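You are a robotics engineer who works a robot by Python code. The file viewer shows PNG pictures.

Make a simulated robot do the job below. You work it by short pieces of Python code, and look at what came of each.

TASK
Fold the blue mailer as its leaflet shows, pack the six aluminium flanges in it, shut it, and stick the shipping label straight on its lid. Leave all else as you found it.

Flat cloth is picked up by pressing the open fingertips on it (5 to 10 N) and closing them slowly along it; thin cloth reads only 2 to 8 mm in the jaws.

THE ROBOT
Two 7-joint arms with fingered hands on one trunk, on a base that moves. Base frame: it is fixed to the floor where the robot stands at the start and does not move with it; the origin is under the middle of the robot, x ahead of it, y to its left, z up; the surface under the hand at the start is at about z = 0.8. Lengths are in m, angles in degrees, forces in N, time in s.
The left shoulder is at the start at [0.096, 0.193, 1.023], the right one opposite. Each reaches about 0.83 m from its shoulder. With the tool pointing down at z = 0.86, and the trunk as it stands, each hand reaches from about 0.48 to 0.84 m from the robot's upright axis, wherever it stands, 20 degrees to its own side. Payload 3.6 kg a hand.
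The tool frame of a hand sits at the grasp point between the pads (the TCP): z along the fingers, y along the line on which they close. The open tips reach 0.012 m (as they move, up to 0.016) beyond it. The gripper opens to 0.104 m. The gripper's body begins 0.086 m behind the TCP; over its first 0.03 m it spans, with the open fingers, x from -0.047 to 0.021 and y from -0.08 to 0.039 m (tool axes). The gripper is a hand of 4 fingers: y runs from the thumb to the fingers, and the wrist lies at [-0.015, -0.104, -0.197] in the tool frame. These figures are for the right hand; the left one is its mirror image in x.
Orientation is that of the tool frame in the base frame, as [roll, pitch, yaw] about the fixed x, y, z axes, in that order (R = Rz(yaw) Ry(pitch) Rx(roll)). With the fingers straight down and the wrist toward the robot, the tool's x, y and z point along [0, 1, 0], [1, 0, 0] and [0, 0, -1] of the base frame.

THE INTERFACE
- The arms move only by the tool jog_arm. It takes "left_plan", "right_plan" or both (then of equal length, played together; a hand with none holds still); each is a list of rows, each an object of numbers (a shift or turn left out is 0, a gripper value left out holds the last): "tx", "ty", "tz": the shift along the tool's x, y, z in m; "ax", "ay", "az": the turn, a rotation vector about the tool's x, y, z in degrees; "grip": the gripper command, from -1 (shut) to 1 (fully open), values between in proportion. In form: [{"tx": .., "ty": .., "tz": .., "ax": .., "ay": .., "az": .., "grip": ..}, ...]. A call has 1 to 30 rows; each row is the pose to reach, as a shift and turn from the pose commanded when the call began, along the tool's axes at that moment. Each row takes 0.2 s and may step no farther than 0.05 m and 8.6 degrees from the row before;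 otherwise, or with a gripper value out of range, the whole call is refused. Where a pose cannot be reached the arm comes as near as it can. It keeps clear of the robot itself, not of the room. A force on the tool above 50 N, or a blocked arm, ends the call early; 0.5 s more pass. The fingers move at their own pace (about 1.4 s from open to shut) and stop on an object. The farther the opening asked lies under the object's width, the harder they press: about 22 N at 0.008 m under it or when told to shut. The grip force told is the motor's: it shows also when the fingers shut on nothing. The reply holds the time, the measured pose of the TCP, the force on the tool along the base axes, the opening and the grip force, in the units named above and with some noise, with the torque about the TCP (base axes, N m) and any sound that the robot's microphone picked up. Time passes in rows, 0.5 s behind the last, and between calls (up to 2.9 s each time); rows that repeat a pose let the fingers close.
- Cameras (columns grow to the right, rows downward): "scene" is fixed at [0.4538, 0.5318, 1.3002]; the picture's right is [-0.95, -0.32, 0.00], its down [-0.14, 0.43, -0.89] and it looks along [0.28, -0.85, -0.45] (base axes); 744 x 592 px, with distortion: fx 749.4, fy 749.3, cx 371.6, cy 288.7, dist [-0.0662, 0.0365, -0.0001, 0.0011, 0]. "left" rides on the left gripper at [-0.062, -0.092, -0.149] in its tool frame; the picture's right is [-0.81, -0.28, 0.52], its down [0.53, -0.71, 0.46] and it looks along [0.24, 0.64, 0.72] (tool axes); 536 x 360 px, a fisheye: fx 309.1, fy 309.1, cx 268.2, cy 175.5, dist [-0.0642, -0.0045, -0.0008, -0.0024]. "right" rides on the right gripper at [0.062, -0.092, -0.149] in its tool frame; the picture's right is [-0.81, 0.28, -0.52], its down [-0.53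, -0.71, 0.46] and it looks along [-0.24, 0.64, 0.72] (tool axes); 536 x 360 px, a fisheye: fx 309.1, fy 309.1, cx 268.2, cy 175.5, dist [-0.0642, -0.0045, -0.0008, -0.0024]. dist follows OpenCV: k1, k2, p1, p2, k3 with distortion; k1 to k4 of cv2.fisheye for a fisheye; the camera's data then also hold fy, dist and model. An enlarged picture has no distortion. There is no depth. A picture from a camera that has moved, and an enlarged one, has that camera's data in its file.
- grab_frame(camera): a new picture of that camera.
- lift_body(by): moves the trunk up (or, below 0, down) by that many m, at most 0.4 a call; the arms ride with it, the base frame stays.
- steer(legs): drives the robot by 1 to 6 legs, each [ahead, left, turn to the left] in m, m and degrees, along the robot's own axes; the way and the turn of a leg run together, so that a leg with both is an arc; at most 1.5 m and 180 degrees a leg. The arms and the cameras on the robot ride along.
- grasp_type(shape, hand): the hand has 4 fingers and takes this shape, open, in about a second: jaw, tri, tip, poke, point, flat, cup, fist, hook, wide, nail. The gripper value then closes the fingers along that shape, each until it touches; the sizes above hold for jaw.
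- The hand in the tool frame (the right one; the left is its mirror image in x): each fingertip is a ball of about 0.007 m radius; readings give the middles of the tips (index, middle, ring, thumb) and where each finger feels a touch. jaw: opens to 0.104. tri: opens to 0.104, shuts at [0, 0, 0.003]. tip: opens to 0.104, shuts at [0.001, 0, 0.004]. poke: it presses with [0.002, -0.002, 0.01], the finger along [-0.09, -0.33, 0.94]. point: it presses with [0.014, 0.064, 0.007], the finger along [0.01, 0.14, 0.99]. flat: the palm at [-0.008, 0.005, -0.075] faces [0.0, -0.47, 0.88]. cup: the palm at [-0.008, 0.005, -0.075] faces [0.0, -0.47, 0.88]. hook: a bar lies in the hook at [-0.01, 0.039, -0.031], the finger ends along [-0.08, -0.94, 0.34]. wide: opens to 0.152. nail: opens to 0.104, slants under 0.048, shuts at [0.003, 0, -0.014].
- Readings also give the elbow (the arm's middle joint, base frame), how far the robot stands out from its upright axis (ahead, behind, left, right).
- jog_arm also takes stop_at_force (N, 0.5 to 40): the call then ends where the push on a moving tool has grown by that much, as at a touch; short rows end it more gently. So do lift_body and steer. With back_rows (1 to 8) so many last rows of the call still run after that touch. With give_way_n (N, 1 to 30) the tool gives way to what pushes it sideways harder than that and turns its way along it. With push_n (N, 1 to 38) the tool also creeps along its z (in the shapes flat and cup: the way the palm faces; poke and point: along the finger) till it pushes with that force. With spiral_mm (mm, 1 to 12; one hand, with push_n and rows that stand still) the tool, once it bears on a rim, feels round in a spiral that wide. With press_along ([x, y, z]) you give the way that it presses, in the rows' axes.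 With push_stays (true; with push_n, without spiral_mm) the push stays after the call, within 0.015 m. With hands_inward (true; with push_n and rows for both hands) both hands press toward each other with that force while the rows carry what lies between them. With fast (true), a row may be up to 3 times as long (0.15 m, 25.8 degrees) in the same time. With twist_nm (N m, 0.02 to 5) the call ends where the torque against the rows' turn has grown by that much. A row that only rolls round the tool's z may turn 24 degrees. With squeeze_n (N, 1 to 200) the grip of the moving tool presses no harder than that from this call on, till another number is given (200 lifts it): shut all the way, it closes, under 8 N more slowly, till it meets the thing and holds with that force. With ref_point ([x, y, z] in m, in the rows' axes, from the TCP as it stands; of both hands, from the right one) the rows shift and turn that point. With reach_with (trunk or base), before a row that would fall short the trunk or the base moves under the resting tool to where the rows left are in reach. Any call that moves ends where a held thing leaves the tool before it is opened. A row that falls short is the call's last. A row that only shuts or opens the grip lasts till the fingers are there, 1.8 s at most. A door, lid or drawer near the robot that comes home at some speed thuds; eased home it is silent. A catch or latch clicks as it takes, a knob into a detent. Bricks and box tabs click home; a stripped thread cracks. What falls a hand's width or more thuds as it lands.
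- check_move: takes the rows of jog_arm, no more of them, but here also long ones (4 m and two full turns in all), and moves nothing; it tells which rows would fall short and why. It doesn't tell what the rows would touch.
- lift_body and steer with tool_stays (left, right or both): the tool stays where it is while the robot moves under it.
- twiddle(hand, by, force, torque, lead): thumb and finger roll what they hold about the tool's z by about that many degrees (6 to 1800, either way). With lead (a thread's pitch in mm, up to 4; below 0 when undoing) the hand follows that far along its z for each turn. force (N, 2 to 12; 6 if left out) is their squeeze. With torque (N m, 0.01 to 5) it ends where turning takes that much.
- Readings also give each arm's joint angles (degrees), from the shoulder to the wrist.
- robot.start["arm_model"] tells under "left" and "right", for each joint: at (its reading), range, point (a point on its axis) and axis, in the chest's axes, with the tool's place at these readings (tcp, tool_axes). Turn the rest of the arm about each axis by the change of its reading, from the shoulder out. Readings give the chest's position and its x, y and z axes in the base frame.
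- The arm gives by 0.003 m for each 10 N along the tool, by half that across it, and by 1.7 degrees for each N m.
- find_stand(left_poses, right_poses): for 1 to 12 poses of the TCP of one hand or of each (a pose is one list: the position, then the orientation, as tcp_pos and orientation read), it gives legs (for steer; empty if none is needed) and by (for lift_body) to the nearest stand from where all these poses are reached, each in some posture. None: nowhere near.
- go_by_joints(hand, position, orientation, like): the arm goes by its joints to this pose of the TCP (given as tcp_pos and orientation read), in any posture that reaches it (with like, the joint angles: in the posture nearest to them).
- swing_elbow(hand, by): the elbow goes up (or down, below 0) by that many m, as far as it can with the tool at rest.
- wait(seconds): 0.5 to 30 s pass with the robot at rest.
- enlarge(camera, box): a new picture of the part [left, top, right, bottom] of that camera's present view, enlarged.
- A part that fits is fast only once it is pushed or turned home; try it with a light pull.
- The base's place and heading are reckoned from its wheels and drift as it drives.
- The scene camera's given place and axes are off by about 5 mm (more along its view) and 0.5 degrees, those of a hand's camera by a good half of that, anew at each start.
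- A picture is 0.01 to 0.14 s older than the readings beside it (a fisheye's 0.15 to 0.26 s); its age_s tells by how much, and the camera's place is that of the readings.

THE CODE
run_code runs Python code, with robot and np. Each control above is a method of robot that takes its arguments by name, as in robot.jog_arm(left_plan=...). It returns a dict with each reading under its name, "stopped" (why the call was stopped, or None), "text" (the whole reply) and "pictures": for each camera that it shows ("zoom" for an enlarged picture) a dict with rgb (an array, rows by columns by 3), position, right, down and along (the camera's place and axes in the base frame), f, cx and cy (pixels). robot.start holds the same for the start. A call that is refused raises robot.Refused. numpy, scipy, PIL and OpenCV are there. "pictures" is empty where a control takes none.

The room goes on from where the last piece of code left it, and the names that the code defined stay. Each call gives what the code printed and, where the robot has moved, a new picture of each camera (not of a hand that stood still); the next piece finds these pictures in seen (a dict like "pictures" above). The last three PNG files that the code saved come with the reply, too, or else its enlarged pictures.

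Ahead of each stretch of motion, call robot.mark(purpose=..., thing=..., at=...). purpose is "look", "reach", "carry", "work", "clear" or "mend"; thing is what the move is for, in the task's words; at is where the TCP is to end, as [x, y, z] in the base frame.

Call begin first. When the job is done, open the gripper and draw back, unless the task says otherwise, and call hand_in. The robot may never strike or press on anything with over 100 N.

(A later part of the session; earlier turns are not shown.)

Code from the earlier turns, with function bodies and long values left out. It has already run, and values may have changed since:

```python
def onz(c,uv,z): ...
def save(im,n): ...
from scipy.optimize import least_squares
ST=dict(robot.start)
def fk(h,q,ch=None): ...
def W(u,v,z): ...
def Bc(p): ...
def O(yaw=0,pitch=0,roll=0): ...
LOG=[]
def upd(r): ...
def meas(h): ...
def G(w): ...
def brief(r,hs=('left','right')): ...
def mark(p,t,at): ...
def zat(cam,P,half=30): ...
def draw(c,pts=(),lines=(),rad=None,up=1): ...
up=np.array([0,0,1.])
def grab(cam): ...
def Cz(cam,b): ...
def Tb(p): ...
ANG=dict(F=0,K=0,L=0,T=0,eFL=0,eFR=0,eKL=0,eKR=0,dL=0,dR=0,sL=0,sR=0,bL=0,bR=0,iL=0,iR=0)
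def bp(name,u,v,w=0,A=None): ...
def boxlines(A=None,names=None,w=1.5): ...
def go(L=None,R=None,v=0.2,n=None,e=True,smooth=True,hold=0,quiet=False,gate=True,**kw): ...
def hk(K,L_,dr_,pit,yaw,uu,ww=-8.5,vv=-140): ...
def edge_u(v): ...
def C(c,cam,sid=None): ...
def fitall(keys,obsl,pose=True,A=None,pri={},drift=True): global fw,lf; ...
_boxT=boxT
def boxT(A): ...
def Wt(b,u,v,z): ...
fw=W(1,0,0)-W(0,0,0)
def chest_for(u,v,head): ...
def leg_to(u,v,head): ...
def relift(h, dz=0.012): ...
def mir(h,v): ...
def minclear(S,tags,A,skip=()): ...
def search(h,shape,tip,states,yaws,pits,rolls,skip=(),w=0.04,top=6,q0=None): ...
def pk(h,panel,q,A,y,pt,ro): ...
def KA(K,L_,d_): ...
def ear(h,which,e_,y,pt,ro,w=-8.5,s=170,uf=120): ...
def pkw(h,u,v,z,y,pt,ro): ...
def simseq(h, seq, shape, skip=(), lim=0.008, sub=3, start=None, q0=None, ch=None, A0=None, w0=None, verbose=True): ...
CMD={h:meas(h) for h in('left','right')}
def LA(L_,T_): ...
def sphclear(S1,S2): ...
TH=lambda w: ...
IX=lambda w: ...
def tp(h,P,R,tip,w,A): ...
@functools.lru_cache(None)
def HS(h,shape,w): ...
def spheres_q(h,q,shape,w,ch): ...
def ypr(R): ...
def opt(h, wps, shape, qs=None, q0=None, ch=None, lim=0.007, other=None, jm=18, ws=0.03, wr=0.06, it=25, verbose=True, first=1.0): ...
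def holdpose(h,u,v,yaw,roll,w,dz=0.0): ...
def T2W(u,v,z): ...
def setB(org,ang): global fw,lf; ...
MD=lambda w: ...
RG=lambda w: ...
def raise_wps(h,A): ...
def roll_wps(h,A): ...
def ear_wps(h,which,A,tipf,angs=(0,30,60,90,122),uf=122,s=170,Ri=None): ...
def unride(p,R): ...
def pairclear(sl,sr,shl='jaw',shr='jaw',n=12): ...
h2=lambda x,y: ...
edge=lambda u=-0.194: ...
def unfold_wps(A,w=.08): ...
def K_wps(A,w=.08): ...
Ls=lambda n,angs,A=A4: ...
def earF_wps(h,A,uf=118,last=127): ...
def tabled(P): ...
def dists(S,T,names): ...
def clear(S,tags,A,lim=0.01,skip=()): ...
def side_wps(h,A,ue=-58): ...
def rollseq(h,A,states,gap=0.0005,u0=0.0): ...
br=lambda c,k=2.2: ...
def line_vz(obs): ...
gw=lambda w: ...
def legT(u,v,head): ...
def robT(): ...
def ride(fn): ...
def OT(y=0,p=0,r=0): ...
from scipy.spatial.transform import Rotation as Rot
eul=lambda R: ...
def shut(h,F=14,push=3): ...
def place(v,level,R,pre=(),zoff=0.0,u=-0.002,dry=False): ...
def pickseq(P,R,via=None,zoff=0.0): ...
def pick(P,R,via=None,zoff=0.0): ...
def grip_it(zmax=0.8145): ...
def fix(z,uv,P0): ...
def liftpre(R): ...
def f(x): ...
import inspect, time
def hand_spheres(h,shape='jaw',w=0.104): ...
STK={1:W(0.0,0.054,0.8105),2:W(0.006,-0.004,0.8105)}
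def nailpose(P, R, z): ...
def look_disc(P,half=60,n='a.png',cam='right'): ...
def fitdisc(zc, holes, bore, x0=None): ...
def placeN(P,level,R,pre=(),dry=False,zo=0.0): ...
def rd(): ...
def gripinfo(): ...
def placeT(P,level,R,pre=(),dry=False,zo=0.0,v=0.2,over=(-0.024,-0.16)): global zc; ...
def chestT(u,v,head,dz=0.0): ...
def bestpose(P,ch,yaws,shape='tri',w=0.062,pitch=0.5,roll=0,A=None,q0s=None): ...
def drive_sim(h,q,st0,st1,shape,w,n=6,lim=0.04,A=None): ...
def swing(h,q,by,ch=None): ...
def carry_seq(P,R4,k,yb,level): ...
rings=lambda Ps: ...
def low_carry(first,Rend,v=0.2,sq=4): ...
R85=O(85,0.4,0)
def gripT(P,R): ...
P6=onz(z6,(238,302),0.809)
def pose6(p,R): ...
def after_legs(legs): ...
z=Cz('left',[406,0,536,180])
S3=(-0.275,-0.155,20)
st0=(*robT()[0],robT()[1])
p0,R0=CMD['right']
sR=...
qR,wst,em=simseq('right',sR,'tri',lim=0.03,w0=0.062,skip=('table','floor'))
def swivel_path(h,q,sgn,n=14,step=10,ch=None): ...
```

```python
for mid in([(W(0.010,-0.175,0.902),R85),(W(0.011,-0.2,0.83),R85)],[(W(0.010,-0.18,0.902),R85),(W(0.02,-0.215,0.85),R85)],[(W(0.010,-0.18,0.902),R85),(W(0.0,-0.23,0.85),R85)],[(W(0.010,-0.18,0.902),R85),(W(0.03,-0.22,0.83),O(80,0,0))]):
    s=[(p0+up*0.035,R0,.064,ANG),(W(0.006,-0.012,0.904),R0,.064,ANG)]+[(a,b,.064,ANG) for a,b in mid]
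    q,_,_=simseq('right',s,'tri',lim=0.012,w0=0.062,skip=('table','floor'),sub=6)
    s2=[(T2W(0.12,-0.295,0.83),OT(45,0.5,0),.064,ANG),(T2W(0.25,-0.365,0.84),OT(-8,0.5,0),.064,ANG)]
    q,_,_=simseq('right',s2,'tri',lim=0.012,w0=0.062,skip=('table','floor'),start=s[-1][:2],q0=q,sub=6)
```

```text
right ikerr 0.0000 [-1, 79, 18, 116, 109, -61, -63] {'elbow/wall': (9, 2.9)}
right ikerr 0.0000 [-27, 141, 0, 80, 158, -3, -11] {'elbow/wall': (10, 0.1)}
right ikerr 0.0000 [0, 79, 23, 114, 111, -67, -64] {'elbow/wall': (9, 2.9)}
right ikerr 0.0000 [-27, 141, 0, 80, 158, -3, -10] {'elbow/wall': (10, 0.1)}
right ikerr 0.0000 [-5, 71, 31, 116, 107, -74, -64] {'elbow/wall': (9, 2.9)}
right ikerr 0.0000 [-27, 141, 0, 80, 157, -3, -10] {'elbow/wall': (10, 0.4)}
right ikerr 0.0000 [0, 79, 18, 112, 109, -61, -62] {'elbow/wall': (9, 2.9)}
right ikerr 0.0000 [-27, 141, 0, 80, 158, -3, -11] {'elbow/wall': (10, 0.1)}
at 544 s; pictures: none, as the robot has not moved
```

```python
s=[(p0+up*0.035,R0,.064,ANG),(W(0.006,-0.012,0.904),R0,.064,ANG),(W(0.010,-0.18,0.902),R85,.064,ANG),(W(0.008,-0.22,0.85),R85,.064,ANG)]
q,wst,em=simseq('right',s,'tri',lim=0.012,w0=0.062,skip=('table','floor'),sub=6)
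mark('reach','aluminium flange',np.r_[P6[:2],0.811])
go(R=[(x[0],x[1],G(x[2])) for x in s],v=0.2,squeeze_n=200)
q=np.array(ST['right_joint angles'],float)
print(swivel_path('right',q,1,n=4))
```

```text
right ikerr 0.0000 [-3, 74, 28, 116, 108, -70, -63] {'elbow/wall': (9, 2.9)}
R uvz [  10.1 -221.6  849.9] ypr [85.   0.6 -0.2] F [-0.4  0.4  0.7] w 0.063 gf 0.1 q [2, 71, 25, 115, 106, -73, -63] elb [-0.25 -0.43  1.04]
  t | 546.4 | right joints allow a turn about the tool's z of: [70.0, -150.0]
[([11, 64, 23, 115, 101, -82, -61], [-0.3, -0.41, 1.0]), ([17, 56, 23, 115, 96, -91, -60], [-0.29, -0.39, 0.97]), ([22, 49, 25, 115, 91, -99, -59], [-0.28, -0.37, 0.93]), ([27, 41, 27, 115, 86, -108, -60], [-0.27, -0.34, 0.91])]
at 546 s; pictures: scene, right
```

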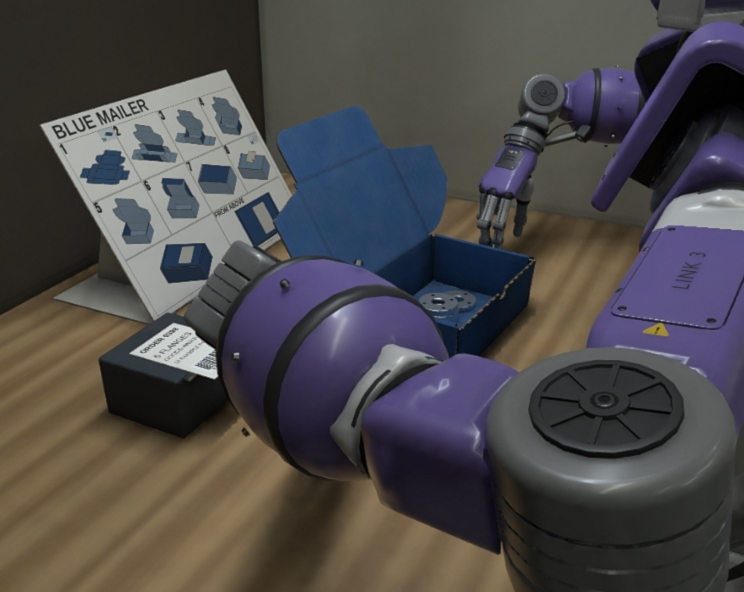

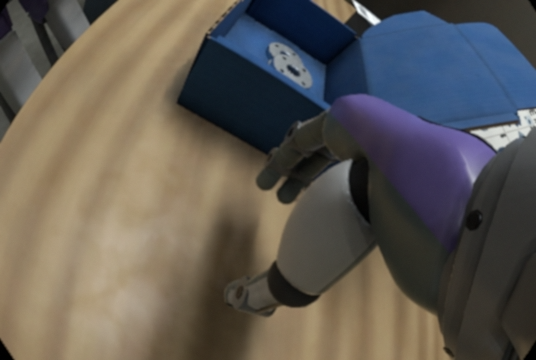

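```python
q=np.array(ST['right_joint angles'],float)
for by,S3 in[(-0.10,(-0.275,-0.155,20)),(-0.12,(-0.275,-0.14,20)),(-0.12,(-0.26,-0.12,15))]:
    q1=swing('right',q,by); print('==',by,S3,q1.round(0))
    s2=[(T2W(0.12,-0.31,0.85),OT(40,0.5,0),.064,ANG),(T2W(0.27,-0.37,0.85),OT(-8,0.5,0),.064,ANG)]
    q2,_,_=simseq('right',s2,'tri',lim=0.03,w0=0.062,skip=('table','floor'),q0=q1,sub=6)
    pe,Re=drive_sim('right',q2,st0,S3,'tri',0.064)
    ch=chestT(*S3); R6=OT(10,0.3,0); pc=np.r_[P6[:2],0.8115]
    simseq('right',[(pc+up*0.02,R6,.064,ANG),(pc,R6,.064,ANG)],'tri',lim=0.04,w0=0.064,skip=('table',),start=(pe,Re),q0=q2,ch=ch)
```

```text
== -0.1 (-0.275, -0.155, 20) [ 21.  51.  24. 115.  92. -97. -59.]
right ikerr 0.0000 [69, 39, -5, 74, 36, -75, 1] {}
right drive {'index/table': (36, 0.0), 'middle/table': (35, 0.0), 'thumb/table': (36, 0.0), 'elbow/wall': (-7, 1.0), 'fore/wall': (25, 1.0)} end [ 0.466 -0.355  0.844]
right ikerr 0.0000 [84, 33, -9, 44, 33, -61, -9] {'fore/wall': (33, 0.3), 'elbow/wall': (13, 0.3), 'cam/leaflet': (30, 2.0)}
== -0.12 (-0.275, -0.14, 20) [  24.   46.   26.  115.   89. -103.  -59.]
right ikerr 0.0000 [68, 36, 0, 74, 32, -77, -2] {}
right drive {'index/table': (36, 0.0), 'middle/table': (35, 0.0), 'thumb/table': (36, 0.0), 'elbow/wall': (21, 1.0), 'index/leaflet': (32, 1.0), 'palm/leaflet': (26, 1.0)} end [ 0.466 -0.34   0.844]
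right ikerr 0.0000 [84, 32, -4, 42, 30, -62, -13] {'elbow/wall': (34, 0.3), 'palm/leaflet': (40, 0.3), 'cam/leaflet': (30, 2.0)}
== -0.12 (-0.26, -0.12, 15) [  24.   46.   26.  115.   89. -103.  -59.]
right ikerr 0.0000 [68, 36, 0, 74, 32, -77, -2] {}
right drive {'index/table': (36, 0.0), 'middle/table': (35, 0.0), 'thumb/table': (36, 0.0), 'drum/wall': (33, 1.0), 'fore/wall': (21, 1.0), 'elbow/wall': (10, 1.0)} end [ 0.46  -0.384  0.844]
right ikerr 0.0000 [86, 29, -6, 41, 30, -62, -14] {'fore/wall': (37, 0.3), 'elbow/wall': (33, 0.3), 'cam/leaflet': (30, 2.0)}
at 546 s; pictures: none, as the robot has not moved
```

```python
S3=(-0.275,-0.14,20)
r=upd(robot.swing_elbow(hand='right',by=-0.12)); brief(r,['right']); CMD['right']=meas('right')
s2=[(T2W(0.12,-0.315,0.85),OT(40,0.5,0),.064,ANG),(T2W(0.275,-0.378,0.85),OT(-8,0.5,0),.064,ANG)]
q2,wst,em=simseq('right',s2,'tri',lim=0.03,w0=0.062,skip=('table','floor'),sub=6); assert q2[1]<60 and not wst
go(R=[x[:2] for x in s2],v=0.24)
pe,Re=drive_sim('right',np.array(ST['right_joint angles']),st0,S3,'tri',0.064); drive_sim('left',np.array(ST['left_joint angles']),st0,S3,'jaw',0.09,lim=0.06)
```

```text
R uvz [  10.3 -221.4  849.9] ypr [84.9  0.8 -0.3] F [-0.3  0.1  0.2] w 0.063 gf 0.1 q [23, 48, 25, 116, 90, -100, -59] elb [-0.25 -0.37  0.93]
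  t | 547.5
right ikerr 0.0000 [70, 38, -2, 71, 34, -75, -2] {}
R uvz [ 301.3 -288.1  848.2] ypr [1.8 0.5 0.2] F [-0.3  0.   0. ] w 0.063 gf 0.1 q [70, 41, -7, 72, 38, -73, 1] elb [-0.08 -0.3   0.96]
  t | 550.3 | right joints allow a turn about the tool's z of: [100.0, -50.0]
right drive {'index/table': (37, 0.0), 'middle/table': (36, 0.0), 'thumb/table': (38, 0.0), 'elbow/wall': (4, 1.0), 'fore/wall': (34, 1.0), 'index/leaflet': (39, 0.8), 'palm/leaflet': (32, 1.0)} end [ 0.472 -0.345  0.846]
left drive {} end [0.018 0.194 0.898]
at 550 s; pictures: scene, right
```

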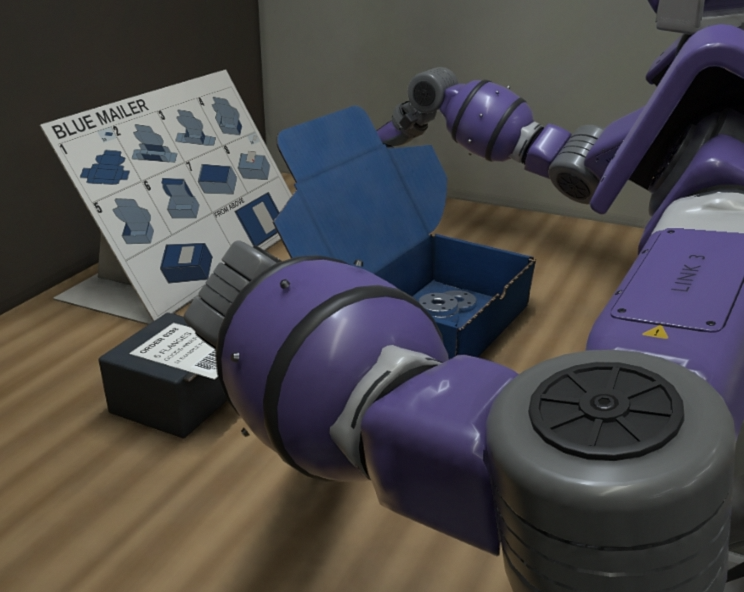

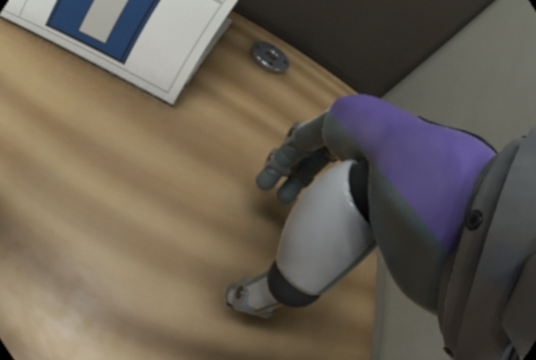

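```python
c=grab('right'); print([Tb(onz(c,u,0.8005)).round(3) for u in[(384,98),(377,260),(374,355)]],Tb(onz(c,(269,56),0.809)))
qn=np.array(ST['right_joint angles'],float)
for S3 in[(-0.27,-0.125,19),(-0.26,-0.12,17),(-0.262,-0.11,17)]:
    print(S3); pe,Re=drive_sim('right',qn,st0,S3,'tri',0.064); ch=chestT(*S3)
    simseq('right',[(pc+up*0.02,OT(6,.3,0),.064,ANG),(pc,OT(6,.3,0),.064,ANG)],'tri',lim=0.04,w0=0.064,skip=('table',),start=(pe,Re),q0=qn,ch=ch)
```

```text
[array([ 0.648, -0.587,  0.8  ]), array([ 0.324, -0.532,  0.8  ]), array([ 0.222, -0.534,  0.8  ])] [ 0.5213 -0.3581  0.809 ]
(-0.27, -0.125, 19)
right drive {'index/table': (37, 0.0), 'middle/table': (36, 0.0), 'thumb/table': (38, 0.0), 'elbow/wall': (12, 1.0), 'index/leaflet': (38, 0.8), 'palm/leaflet': (30, 1.0), 'fore/wall': (40, 1.0)} end [ 0.473 -0.343  0.846]
right ikerr 0.0000 [83, 35, -11, 44, 33, -61, -5] {'elbow/wall': (29, 0.3), 'cam/leaflet': (24, 2.0)}
(-0.26, -0.12, 17)
right drive {'index/table': (37, 0.0), 'middle/table': (36, 0.0), 'thumb/table': (38, 0.0), 'fore/wall': (26, 1.0), 'elbow/wall': (5, 1.0)} end [ 0.475 -0.364  0.846]
right ikerr 0.0000 [82, 34, -12, 47, 33, -62, -5] {'fore/wall': (37, 0.3), 'elbow/wall': (24, 0.3), 'cam/leaflet': (24, 2.0)}
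(-0.262, -0.11, 17)
right drive {'index/table': (37, 0.0), 'middle/table': (36, 0.0), 'thumb/table': (38, 0.0), 'elbow/wall': (15, 1.0), 'fore/wall': (36, 1.0)} end [ 0.473 -0.354  0.846]
right ikerr 0.0000 [84, 34, -11, 44, 34, -61, -7] {'elbow/wall': (33, 0.3), 'cam/leaflet': (24, 2.0)}
at 550 s; pictures: none, as the robot has not moved
```

```python
S3=(-0.268,-0.118,18.5)
leg=legT(*S3); print(leg)
r=upd(robot.steer(legs=[leg])); brief(r); print(robT())
for h in('left','right'): CMD[h]=meas(h)
z1=look_disc(P6,55); print(Tb(meas('right')[0]))
```

```text
[0.05920800607275411, -0.20258487819730914, 18.566889056592178]
L uvz [-36.7 251.1 899.7] ypr [-50.7  15.2  -0. ] F [-0.2  0.   0.2] w 0.0881 gf 0.1 q [54, 83, -32, 119, 126, -53, -64] elb [-0.41  0.37  1.09]
R uvz [ 491.6 -219.   847.7] ypr [20.6  0.6 -0.2] F [0.5 0.2 0.2] w 0.063 gf 0.1 q [70, 41, -7, 72, 38, -73, 1] elb [ 0.13 -0.35  0.96]
  t | 553.0
(array([-0.268, -0.118]), np.float64(18.8))
[ 0.4728 -0.34    0.8477]
at 553 s; pictures: scene, right, left, a.png
```

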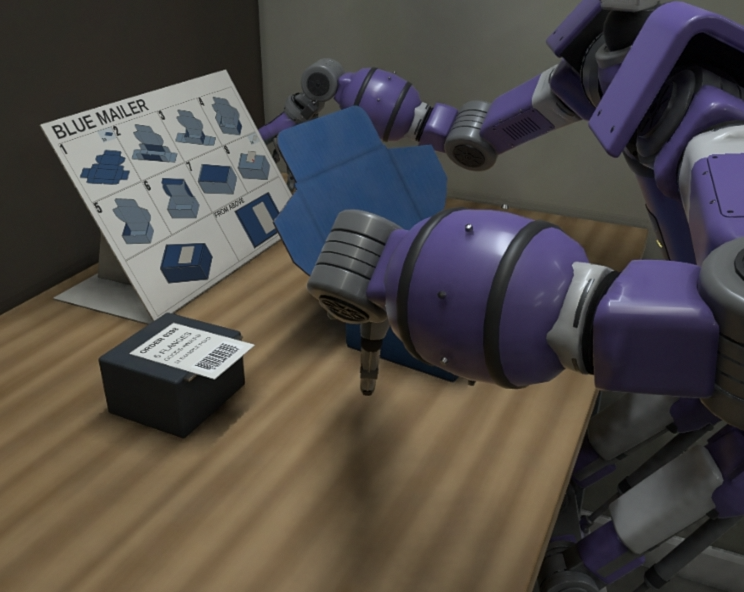

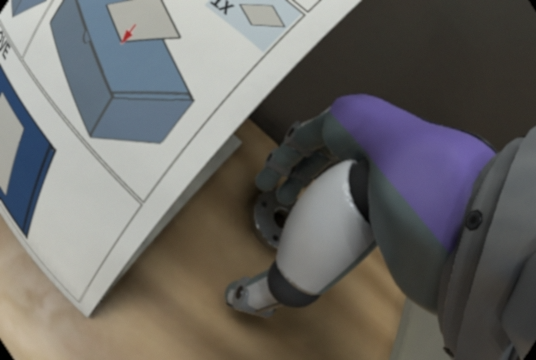

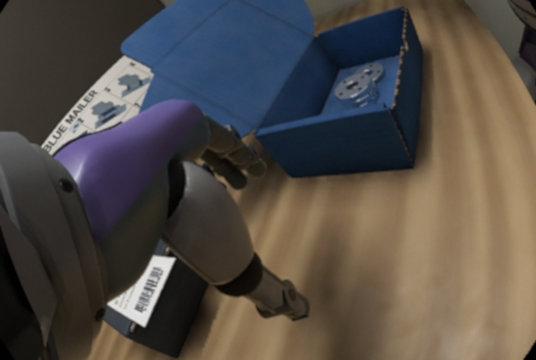

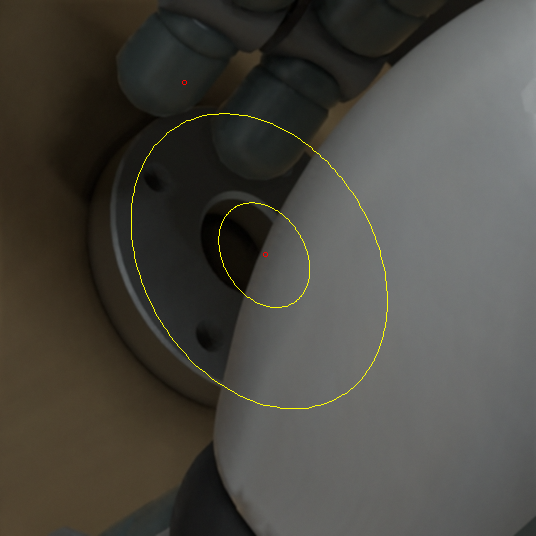

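```python
c=grab('right'); print('leaflet corner',Tb(onz(c,(90,317),0.801)))
P6=onz(z1,(247,244),0.809); print(Tb(P6)); R6=OT(10,0.2,0); pc=np.r_[P6[:2],0.8195]
seq=[(pc+up*0.017-fw*0.012,R6,.064,ANG),(pc,R6,.064,ANG)]
q,wst,em=simseq('right',seq,'tri',lim=0.04,w0=0.064,skip=('table',)); assert em<0.001 and all(x[0]>=15 for x in wst.values())
go(R=[x[:2] for x in seq],v=0.14)
z1=look_disc(P6); save(br(z1,2.5),'b.png')
ZLAB=[Cz('scene',[120,305,265,400])]
```

```text
leaflet corner [ 0.3771 -0.289   0.801 ]
[ 0.5255 -0.3558  0.809 ]
right ikerr 0.0000 [84, 36, -11, 43, 37, -62, -12] {'elbow/wall': (28, 0.3), 'palm/leaflet': (34, 0.3), 'cam/leaflet': (32, 2.0)}
R uvz [ 545.6 -223.5  819.6] ypr [19.8  0.2 -0.1] F [-0.1 -0.3  0. ] w 0.063 gf 0.1 q [84, 36, -11, 44, 37, -62, -11] elb [ 0.17 -0.31  1.  ]
  t | 554.1 | right joints allow a turn about the tool's z of: [70.0, -10.0]
at 554 s; pictures: scene, right, a.png, b.png
```

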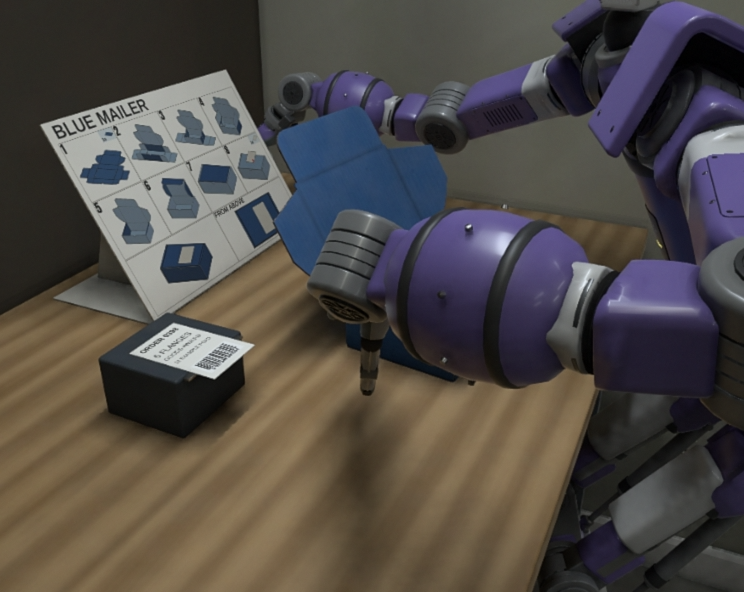

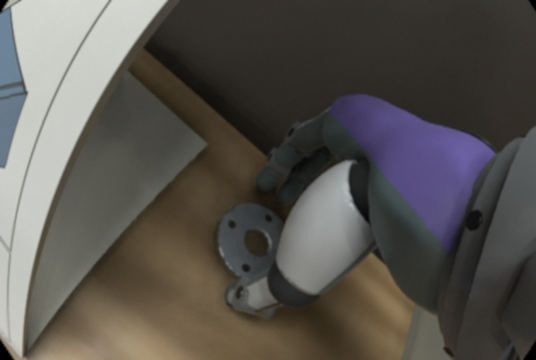

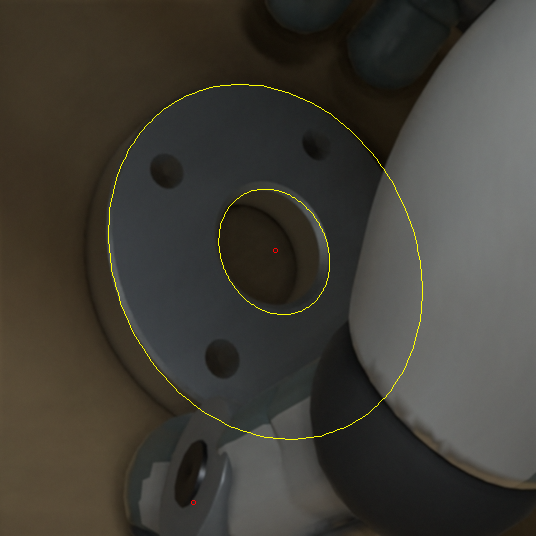

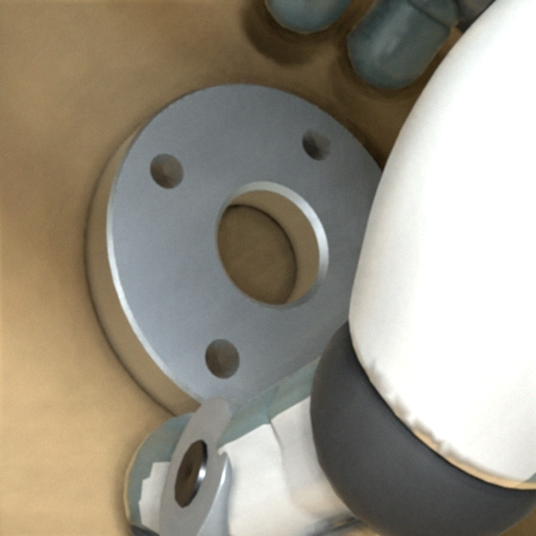

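```python
P6=onz(z1,(272,246),0.8085); gripT(P6,OT(10,0.3,0))
p,R=meas('right'); z3=zat('right',p+R@[0,0,0.003],60); save(br(z3,2.5),'a.png')
```

```text
disc in tool [-1.7  0.5 11.1]
R uvz [ 548.3 -223.6  811.7] ypr [19.8  0.2 -0.1] F [-0.9 -0.6 10.4] w 0.0585 gf 0.0 q [86, 35, -11, 39, 36, -59, -13] elb [ 0.17 -0.3   1.01]
  t | 556.3 | left_mean force: [-0.03, -0.08, -0.08] | right_mean force: [-0.35, 0.02, 7.36] | right_touch: [-, [-0.0118, 0.0361, 0.0115], -, [0.0037, -0.0418, 0.0111]] | right joints allow a turn about the tool's z of: [60.0, -10.0]
ballz [7.1 8.2 8.9] bally [ 36.3  36.7 -37. ] rel [None, [-0.6, 7.9], None, [-4.8, 8.4]]
R uvz [ 548.4 -223.3  811.7] ypr [19.8  0.3 -0.1] F [-1.1 -0.7  8.3] w 0.0436 gf 10.7 q [86, 35, -11, 39, 37, -59, -13] elb [ 0.17 -0.3   1.  ]
  t | 557.8 | left_mean force: [0.02, -0.08, -0.08] | right_mean force: [-1.25, 0.06, 8.76] | right_touch: [[0.0087, 0.0216, 0.0074], [-0.0091, 0.0209, 0.0037], -, [0.0013, -0.0341, 0.0054]] | right joints allow a turn about the tool's z of: [60.0, -10.0]
ballz [7.5 8.4 8. ] bally [ 23.9  25.9 -35.9] rel [[-2.3, 3.1], [-5.0, 0.2], None, [1.8, 1.9]]
at 558 s; pictures: scene, right, a.png
```

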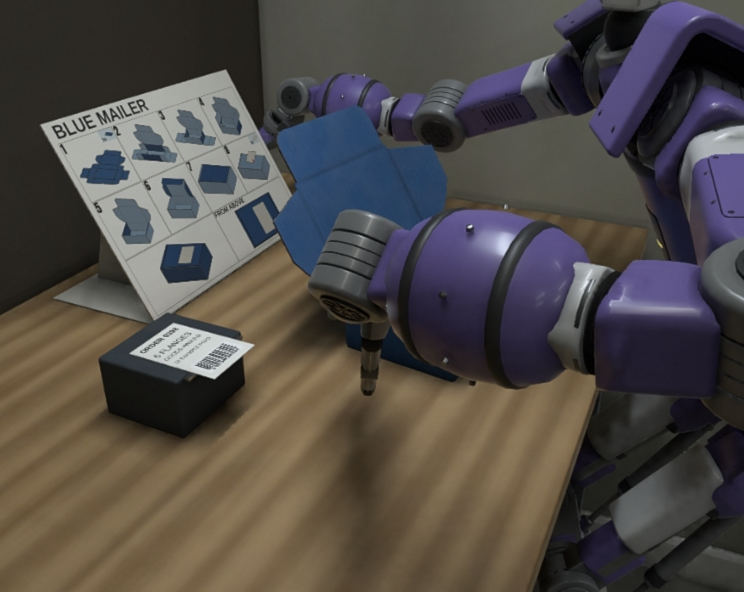

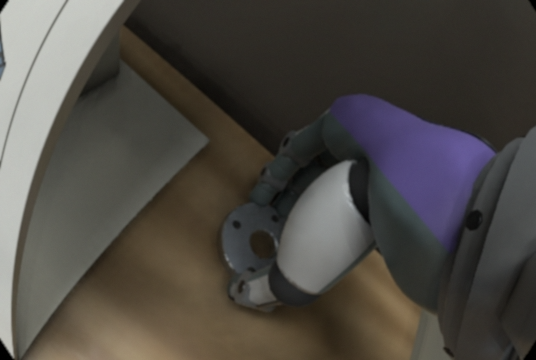

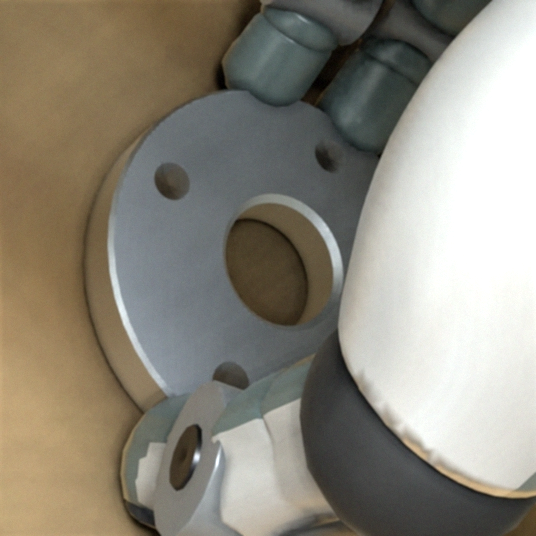

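```python
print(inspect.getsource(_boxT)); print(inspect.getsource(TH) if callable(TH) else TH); print(IX(0.05),MD(0.05),RG(0.05),TH(0.05))
S4=(-0.39,0.075,2); ch4=chestT(*S4)
def AA(**k): return dict(ANG,**k)
LS=-12
qR0=np.array([50,45,-25,110,50,-70,0.]); qL0=np.array(ST['left_joint angles'],float)
t0=time.time()
wp=[dict(P=bp('L',258,-15,9,AA(L=LS)),tip=np.array([0.008,0.012,0.004]),w=0.01,A=AA(L=LS,T=T_),Ri=O(35,60,0),cone=0.45,skip=[('middle','L'),('index','L')]) for T_ in(50,100)]
sS,QS=opt('right',wp,'tri',q0=qR0,ch=ch4,lim=0.012,first=0.2)
Sr=spheres_q('right',QS[-1],'tri',0.01,ch4)[2]
wp=[dict(P=bp('T',350,45,-8.5,AA(L=L_,T=T_)),tip=IX(0.06),w=0.06,A=AA(L=L_,T=T_),R0=O(-30,p_,0),wR=0.03,cone=0.2,skip=[('middle','T'),('ring','T')]) for L_,T_,p_ in((-30,0,-20),(LS,10,-15),(LS,55,0),(LS,97,10))]
sT,QT=opt('left',wp,'jaw',q0=qL0,ch=ch4,lim=0.01,other=Sr,first=0.2)
print(time.time()-t0)
```

```text
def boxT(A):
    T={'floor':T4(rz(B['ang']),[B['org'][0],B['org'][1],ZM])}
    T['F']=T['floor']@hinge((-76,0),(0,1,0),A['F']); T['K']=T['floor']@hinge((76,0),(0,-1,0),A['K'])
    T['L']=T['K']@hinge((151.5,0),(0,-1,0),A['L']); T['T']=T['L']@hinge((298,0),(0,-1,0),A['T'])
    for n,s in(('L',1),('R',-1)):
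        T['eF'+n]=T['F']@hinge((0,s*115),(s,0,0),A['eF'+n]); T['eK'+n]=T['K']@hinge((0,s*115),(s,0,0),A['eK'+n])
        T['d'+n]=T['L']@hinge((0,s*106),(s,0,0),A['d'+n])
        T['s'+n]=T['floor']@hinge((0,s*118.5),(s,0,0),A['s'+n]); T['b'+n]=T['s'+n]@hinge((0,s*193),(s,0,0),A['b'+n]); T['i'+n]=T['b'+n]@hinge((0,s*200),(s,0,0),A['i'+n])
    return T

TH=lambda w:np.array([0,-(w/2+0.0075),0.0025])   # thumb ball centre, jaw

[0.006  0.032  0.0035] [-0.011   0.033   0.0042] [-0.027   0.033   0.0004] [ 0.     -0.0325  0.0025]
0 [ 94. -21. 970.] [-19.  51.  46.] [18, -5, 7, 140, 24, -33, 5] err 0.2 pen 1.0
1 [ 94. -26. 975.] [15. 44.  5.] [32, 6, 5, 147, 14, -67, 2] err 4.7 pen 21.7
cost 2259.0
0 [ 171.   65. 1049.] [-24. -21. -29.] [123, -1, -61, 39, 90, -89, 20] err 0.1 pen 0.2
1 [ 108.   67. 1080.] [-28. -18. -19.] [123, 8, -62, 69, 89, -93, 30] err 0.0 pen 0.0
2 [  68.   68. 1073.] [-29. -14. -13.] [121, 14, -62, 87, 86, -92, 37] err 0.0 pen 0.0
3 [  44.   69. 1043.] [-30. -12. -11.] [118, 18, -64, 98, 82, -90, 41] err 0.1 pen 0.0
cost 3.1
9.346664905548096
at 558 s; pictures: none, as the robot has not moved
```

```python
for S4 in[(-0.40,0.075,0),(-0.45,0.085,-5)]:
    ch4=chestT(*S4); print('==',S4)
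    for Ri,v_ in((O(70,55,0),-40),(O(30,30,45),-40)):
        wp=[dict(P=bp('L',256,v_,9,AA(L=LS)),tip=np.array([0.008,0.012,0.004]),w=0.01,A=AA(L=LS,T=97),Ri=Ri,cone=0.45,skip=[('middle','L'),('index','L')])]
        sS,QS=opt('right',wp,'tri',q0=qR0,ch=ch4,lim=0.012,first=0.2,it=40)
    for h,s,pn,sh_,q0 in(('right',-1,'dR','tri',qR0),('left',1,'dL','jaw',np.array([70,45,-30,90,70,-70,0.]))):
        wp=[dict(P=bp(pn,260,s*146,-8.5,AA(L=L_,T=62,**{pn:d_})),tip=IX(0.08),w=0.08,A=AA(L=L_,T=62,dL=d_,dR=d_),R0=O(-s*10,p_,-s*20),wR=0.05,cone=0.25,skip=[('middle',pn)]) for L_,d_,p_ in((-28,38,-15),(-12,92,-5),(25,92,0),(58,92,10))]
        sT,QT=opt(h,wp,sh_,q0=q0,ch=ch4,lim=0.01,first=0.2)
```

```text
== (-0.4, 0.075, 0)
0 [ 96. -53. 975.] [34.  3. 51.] [66, 16, 19, 96, 72, -111, 12] err 4.7 pen 15.6
cost 867.7
0 [ 95. -53. 975.] [29.  2. 50.] [60, 41, -2, 100, 91, -82, 20] err 8.2 pen 14.1
cost 875.4
0 [  80. -159.  987.] [ 11. -12.  36.] [57, 54, 5, 108, 84, -95, 37] err 0.3 pen 0.9
1 [  30. -135.  996.] [19. -6. 37.] [48, 51, 15, 119, 88, -94, 36] err 0.2 pen 0.8
2 [ -34. -140.  966.] [27. -5. 39.] [32, 46, 29, 127, 94, -97, 27] err 0.2 pen 0.7
3 [ -67. -143.  909.] [31. -4. 42.] [20, 39, 33, 127, 94, -95, 15] err 0.1 pen 0.6
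cost 5.8
0 [ 80. 157. 990.] [ -9. -15. -26.] [92, 25, -38, 98, 68, -97, 46] err 0.0 pen 0.1
1 [ 28. 129. 999.] [-11.  -8. -25.] [88, 27, -37, 116, 66, -97, 54] err 0.0 pen 0.0
2 [-37. 133. 972.] [-17. -10. -27.] [80, 32, -34, 127, 71, -97, 54] err 0.0 pen 0.0
3 [-69. 138. 917.] [-24. -12. -32.] [67, 38, -32, 129, 74, -88, 44] err 0.0 pen 0.0
cost 2.4
== (-0.45, 0.085, -5)
0 [ 96. -54. 976.] [34. -2. 50.] [80, 25, -7, 74, 82, -96, 9] err 6.9 pen 14.3
cost 806.1
0 [ 96. -54. 976.] [34. -1. 51.] [81, 33, -19, 74, 93, -87, 8] err 5.4 pen 15.3
cost 808.3
0 [  79. -155.  989.] [  7. -15.  34.] [78, 44, -13, 94, 74, -97, 37] err 0.2 pen 0.8
1 [  28. -129.  997.] [11. -8. 33.] [68, 44, -4, 111, 75, -97, 40] err 0.2 pen 1.0
2 [ -39. -132.  967.] [15. -5. 33.] [49, 45, 10, 125, 78, -95, 36] err 0.2 pen 1.0
3 [ -72. -136.  909.] [21. -3. 36.] [32, 43, 16, 127, 81, -87, 24] err 0.2 pen 0.9
cost 4.9
0 [ 80. 157. 991.] [ -9. -15. -25.] [94, 25, -35, 88, 65, -97, 40] err 0.0 pen 0.1
1 [ 28. 128. 998.] [-10.  -7. -23.] [89, 28, -35, 109, 63, -96, 50] err 0.0 pen 0.0
2 [-39. 131. 968.] [-13.  -5. -23.] [79, 36, -33, 126, 63, -94, 53] err 0.0 pen 0.0
3 [-72. 135. 914.] [-19.  -7. -27.] [69, 43, -34, 128, 67, -83, 47] err 0.0 pen 0.0
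cost 1.8
at 558 s; pictures: none, as the robot has not moved
```

```python
for S4 in[(-0.40,0.075,0),(-0.44,0.085,-4)]:
    ch4=chestT(*S4); print('==',S4)
    for Ri,v_ in((O(-60,0,85),-20),(O(-40,0,85),-40),(O(-80,0,85),-40)):
        wp=[dict(P=bp('L',268,v_,9,AA(L=LS)),tip=IX(0.03),w=0.03,A=AA(L=LS,T=97),R0=Ri,wR=0.03,cone=0.4,skip=[('middle','L'),('index','L'),('thumb','L')])]
        sS,QS=opt('right',wp,'tri',q0=np.array([50,30,-25,110,0,-20,-40.]),ch=ch4,lim=0.012,first=0.2,it=40)
```

```text
== (-0.4, 0.075, 0)
0 [ 93.  -5. 978.] [-63.  20.  86.] [19, -5, -17, 130, -70, -35, 121] err 0.0 pen 0.1
cost 2.9
0 [ 91. -28. 977.] [-53.  22.  88.] [15, -8, -2, 133, -21, -16, 81] err 0.2 pen 0.2
cost 4.2
0 [ 97. -22. 979.] [-78.  17.  84.] [27, -5, -26, 126, 98, 60, -54] err 0.0 pen 0.0
cost 2.0
== (-0.44, 0.085, -4)
0 [ 90.  -5. 981.] [-57.  10.  84.] [30, -4, -17, 127, -42, -42, 107] err 0.0 pen 0.0
cost 2.2
0 [ 86. -28. 983.] [-42.   4.  85.] [29, -5, 0, 131, 8, -42, 73] err 0.0 pen 0.1
cost 2.9
0 [ 96. -22. 979.] [-77.  16.  84.] [35, -5, -26, 117, 104, 59, -53] err 0.0 pen 0.0
cost 2.0
at 558 s; pictures: none, as the robot has not moved
```

```python
S4=(-0.43,0.08,0); st0=(*robT()[0],robT()[1])
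p,R=CMD['right']; CMD['right']=(p-up*0.004,R)
mark('carry','aluminium flange',W(0.004,-0.055,0.825))
go(R=[(p+up*0.010,R),(p+up*0.018-T2W(0.02,0,0)+T2W(0,0,0),R)],n=3,e=False,squeeze_n=4); gripinfo(); CMD['right']=meas('right')
tc=LOG[-1].get('right_touch'); assert tc and sum(t is not None for t in tc)==3
pe,Re=drive_sim('right',np.array(ST['right_joint angles']),st0,S4,'trid',0.047,n=9); drive_sim('left',np.array(ST['left_joint angles']),st0,S4,'jaw',0.09,lim=0.06)
```

```text
R uvz [ 530.6 -225.4  827.9] ypr [19.7  0.4 -0.1] F [-0.9 -1.  -0.1] w 0.0436 gf 4.0 q [79, 38, -9, 54, 37, -66, -7] elb [ 0.15 -0.32  0.98]
  t | 558.9 | right_touch: [[0.0057, 0.0201, 0.0036], [-0.0076, 0.0203, 0.004], -, [-0.0006, -0.0302, 0.0031]] | right joints allow a turn about the tool's z of: [80.0, -30.0]
ballz [24.3 24.6 24.1] bally [ 24.3  25.9 -35.9] rel [[-4.2, -0.2], [-5.6, 0.5], None, [5.7, -0.4]]
right drive {'index/table': (16, 0.0), 'middle/table': (16, 0.0), 'thumb/table': (17, 0.0), 'disc/table': (15, 0.0)} end [ 0.23  -0.396  0.825]
left drive {} end [-0.041  0.294  0.898]
at 559 s; pictures: scene, right
```

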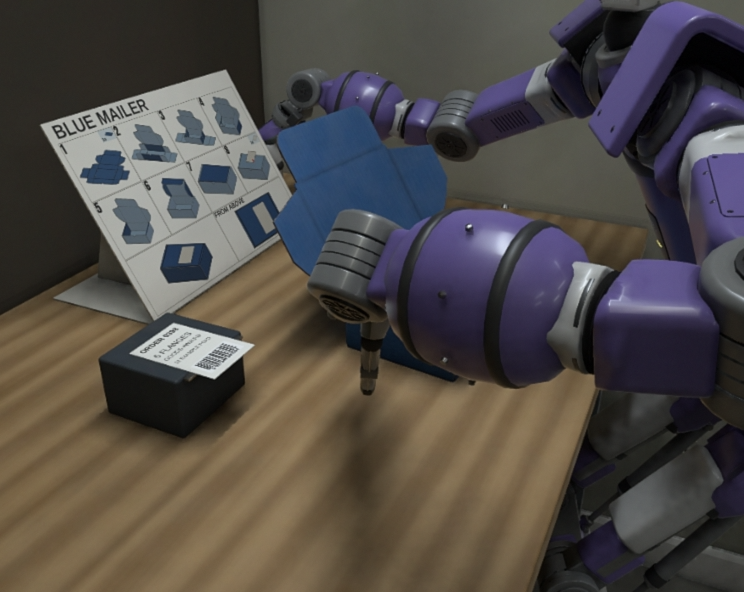

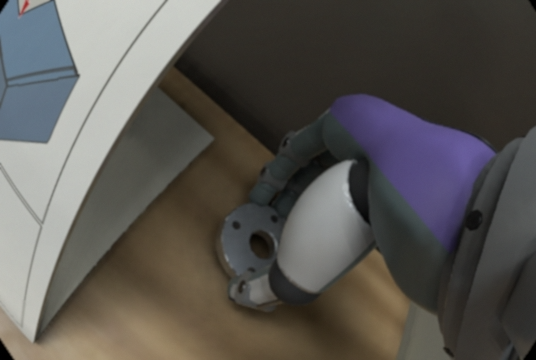

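```python
leg=legT(*S4); print(leg)
r=upd(robot.steer(legs=[leg])); brief(r); print(robT()); gripinfo()
for h in('left','right'): CMD[h]=meas(h)
assert not r['stopped']
R35=O(35,0.4,0)
seq=[(T2W(0.11,-0.31,0.826),OT(10,.4,0),0.047,ANG),(W(-0.005,-0.195,0.828),R35,0.047,ANG)]
q,wst,em=simseq('right',seq,'trid',lim=0.02,w0=0.047,skip=('table',)); assert em<0.001 and all(x[0]>=8 for x in wst.values())
go(R=[x[:2] for x in seq],v=0.22); gripinfo()
c=grab('right'); save(draw(c,[],boxlines(ANG,['floor','F','K','sR','iR','L','dR','T'])+rings([STK[1],STK[3]]),up=2),'b.png')
```

```text
[-0.12841273677344403, 0.22302543355351262, -18.833110943407824]
L uvz [-116.8  319.2  899.7] ypr [-69.7  15.2  -0.1] F [-0.4 -0.1 -1.3] w 0.0881 gf 0.0 q [54, 83, -32, 119, 126, -53, -64] elb [-0.43  0.56  1.09]
R uvz [ 264.2 -316.4  827.3] ypr [ 0.9  0.3 -0.2] F [-0.  -0.2 -0.3] w 0.0449 gf 4.1 q [79, 38, -9, 54, 37, -66, -7] elb [-0.12 -0.29  0.98]
  t | 561.6 | right_touch: [[0.0071, 0.0193, 0.0044], [-0.0077, 0.0216, 0.0043], -, [-0.0003, -0.0309, 0.0042]]
(array([-0.426,  0.077]), np.float64(-0.1))
ballz [23.6 24.  23.6] bally [ 24.3  25.9 -35.9] rel [[-5.0, 0.6], [-4.3, 0.8], None, [5.0, 0.7]]
right ikerr 0.0000 [19, 46, 18, 127, 59, -78, -8] {}
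R uvz [  -7.  -193.9  827.1] ypr [35.   0.5 -0.2] F [-0.4  0.5  0.2] w 0.0449 gf 4.1 q [18, 47, 17, 127, 59, -76, -7] elb [-0.34 -0.37  0.92]
  t | 563.5 | right_touch: [[0.0072, 0.0191, 0.0033], [-0.008, 0.0209, 0.0037], -, [0.0006, -0.0294, 0.0043]] | right joints allow a turn about the tool's z of: [140.0, -200.0]
ballz [23.5 23.9 23.3] bally [ 24.3  25.9 -35.9] rel [[-5.2, -0.5], [-5.0, 0.2], None, [6.5, 0.8]]
at 564 s; pictures: scene, right, left, b.png
```

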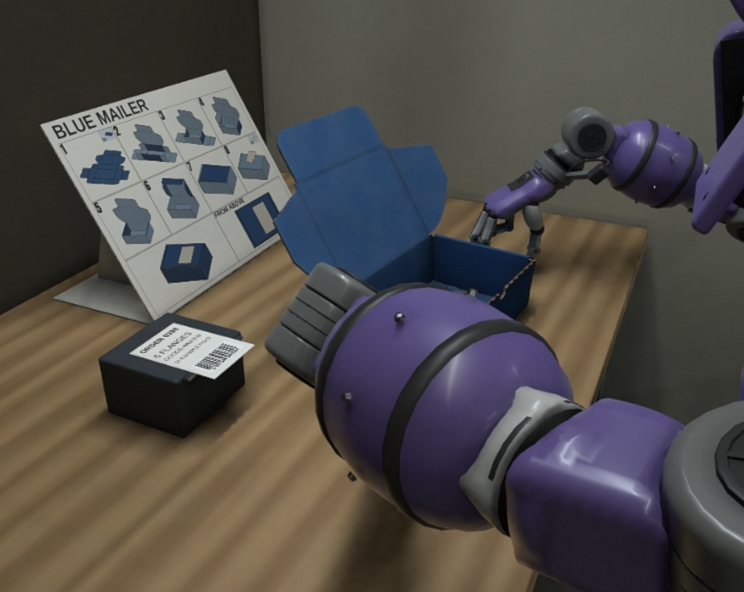

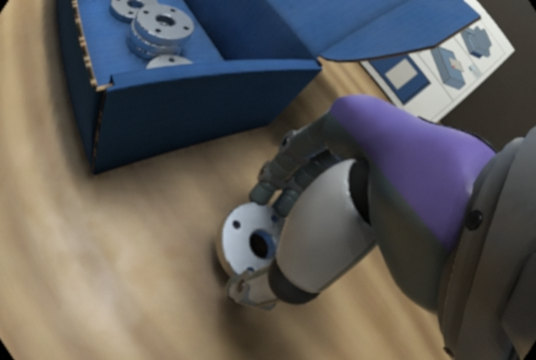

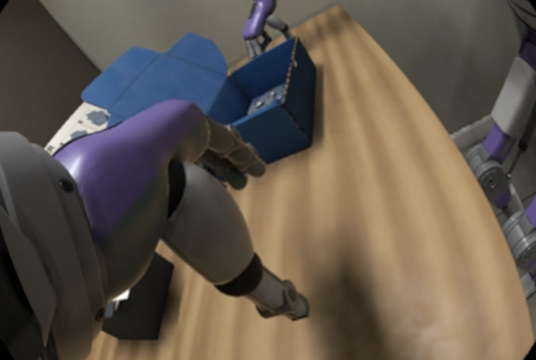

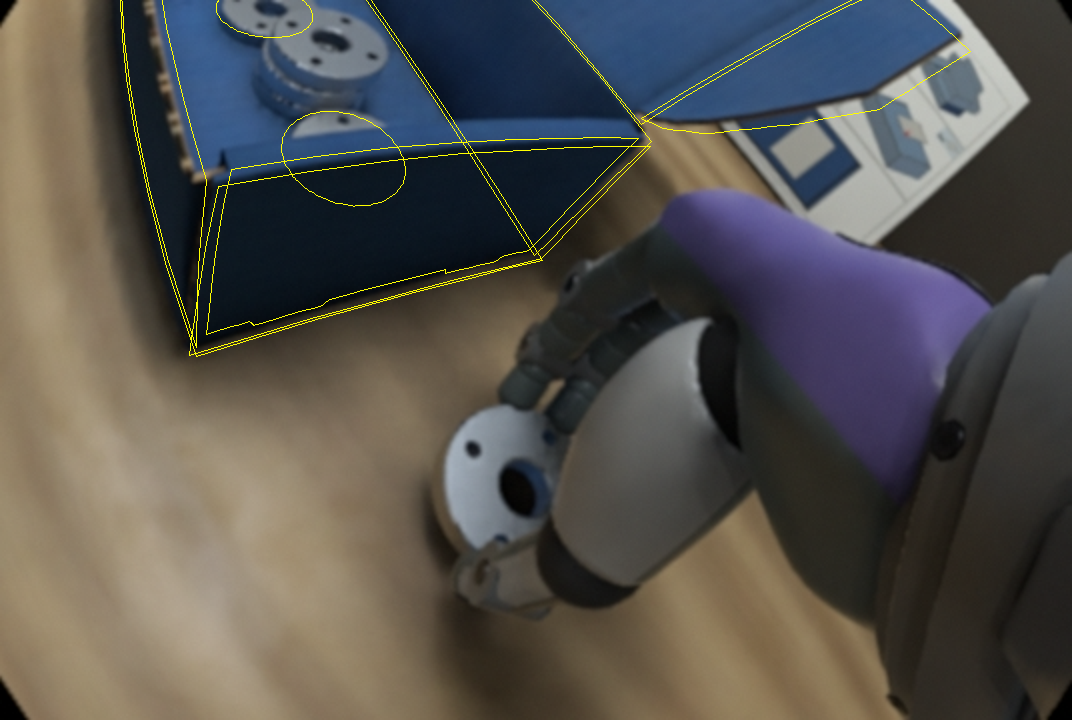

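```python
m=Bc(onz(c,(330/2,42/2),0.829)); s1=Bc(onz(c,(268/2,8/2),0.813)); print(m,s1)
p0,R0=CMD['right']; R20=O(22,0.4,0)
tgt=W((s1[0]+0.0)/2+0.001,max(s1[1],m[1]+0.060),0)+R20@[0.002,0.004,0]
placeT(tgt,1,R20,pre=[(p0+up*0.045,O(30,0.4,0))],v=0.22,over=(-0.018,-0.17),zo=0.003,dry=True)
```

```text
[ 0.009  -0.0058  0.829 ] [-0.0009  0.0481  0.813 ]
right ikerr 0.0061 [60, 28, -44, 127, 19, -96, 42] {}
Traceback (most recent call last):
  File "code241", line 5, in <module>
    placeT(tgt,1,R20,pre=[(p0+up*0.045,O(30,0.4,0))],v=0.22,over=(-0.018,-0.17),zo=0.003,dry=True)
    ~~~~~~^^^^^^^^^^^^^^^^^^^^^^^^^^^^^^^^^^^^^^^^^^^^^^^^^^^^^^^^^^^^^^^^^^^^^^^^^^^^^^^^^^^^^^^^
  File "code206", line 5, in placeT
    q,wst,em=simseq('right',seq,'trid',lim=0.012,skip=('floor','table'),w0=0.047); assert em<0.001 and all(x[0]>=4 for x in wst.values())
                                                                                          ^^^^^^^^^^^^^^^^^^^^^^^^^^^^^^^^^^^^^^^^^^^^^^^
AssertionError
at 564 s; pictures: none, as the robot has not moved
```

```python
R50=O(50,0.4,0)
tgt=W(0.002,0.054,0)+R50@[0.002,0.004,0]
kw=dict(pre=[(p0+up*0.045+fw*0.008,O(45,0.4,0))],v=0.22,over=(0.008,-0.17),zo=0.003)
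placeT(tgt,1,R50,**kw)
c=grab('right'); save(draw(c,[],boxlines(ANG,['floor','F','K','sR','iR','iL','L']),up=2),'b.png')
```

```text
right ikerr 0.0000 [58, 30, -35, 123, 39, -85, 11] {'index/bL': (4, 4.7), 'index/iL': (4, 4.7), 'index/eKL': (7, 5.0), 'index/sL': (11, 4.7)}
R uvz [  3.9  58.4 829. ] ypr [49.9  0.3  0.3] F [-0.2 -0.5 -0.4] w 0.0441 gf 4.5 q [59, 32, -36, 123, 40, -84, 13] elb [-0.19 -0.26  0.9 ]
  t | 566.4 | right_touch: [[0.0075, 0.0189, 0.0043], [-0.0077, 0.0209, 0.0045], -, [-0.0012, -0.0295, 0.0043]] | right joints allow a turn about the tool's z of: [60.0, -200.0]
ballz [25.4 25.6 25.3] bally [ 24.3  25.9 -35.9] rel [[-5.4, 0.5], [-5.0, 1.0], None, [6.4, 0.8]]
R uvz [  4.2  58.4 822.8] ypr [49.9  0.4  0.2] F [ 0.5  0.  -0.3] w 0.0448 gf 3.8 q [58, 31, -37, 122, 39, -83, 12] elb [-0.19 -0.26  0.9 ]
  t | 567.6 | right_touch: [[0.0073, 0.0194, 0.0039], [-0.0083, 0.0206, 0.0041], -, [-0.0004, -0.0301, 0.0033]] | right joints allow a turn about the tool's z of: [60.0, -200.0] | stopped in row 3 (right hand): the force on the tool changed by as much as was asked; the commanded pose now lies on the row's line, as far along as the tool got
R uvz [  4.2  58.4 822.8] ypr [49.9  0.4  0.3] F [ 0.6  0.3 -0.3] w 0.0621 gf 0.1 q [58, 31, -37, 122, 39, -83, 12] elb [-0.19 -0.26  0.9 ]
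  t | 568.8 | left_mean force: [0.03, 0.05, -0.19] | right_mean force: [-0.11, 0.0, 0.06] | right joints allow a turn about the tool's z of: [60.0, -200.0]
at 569 s; pictures: scene, right, b.png
```

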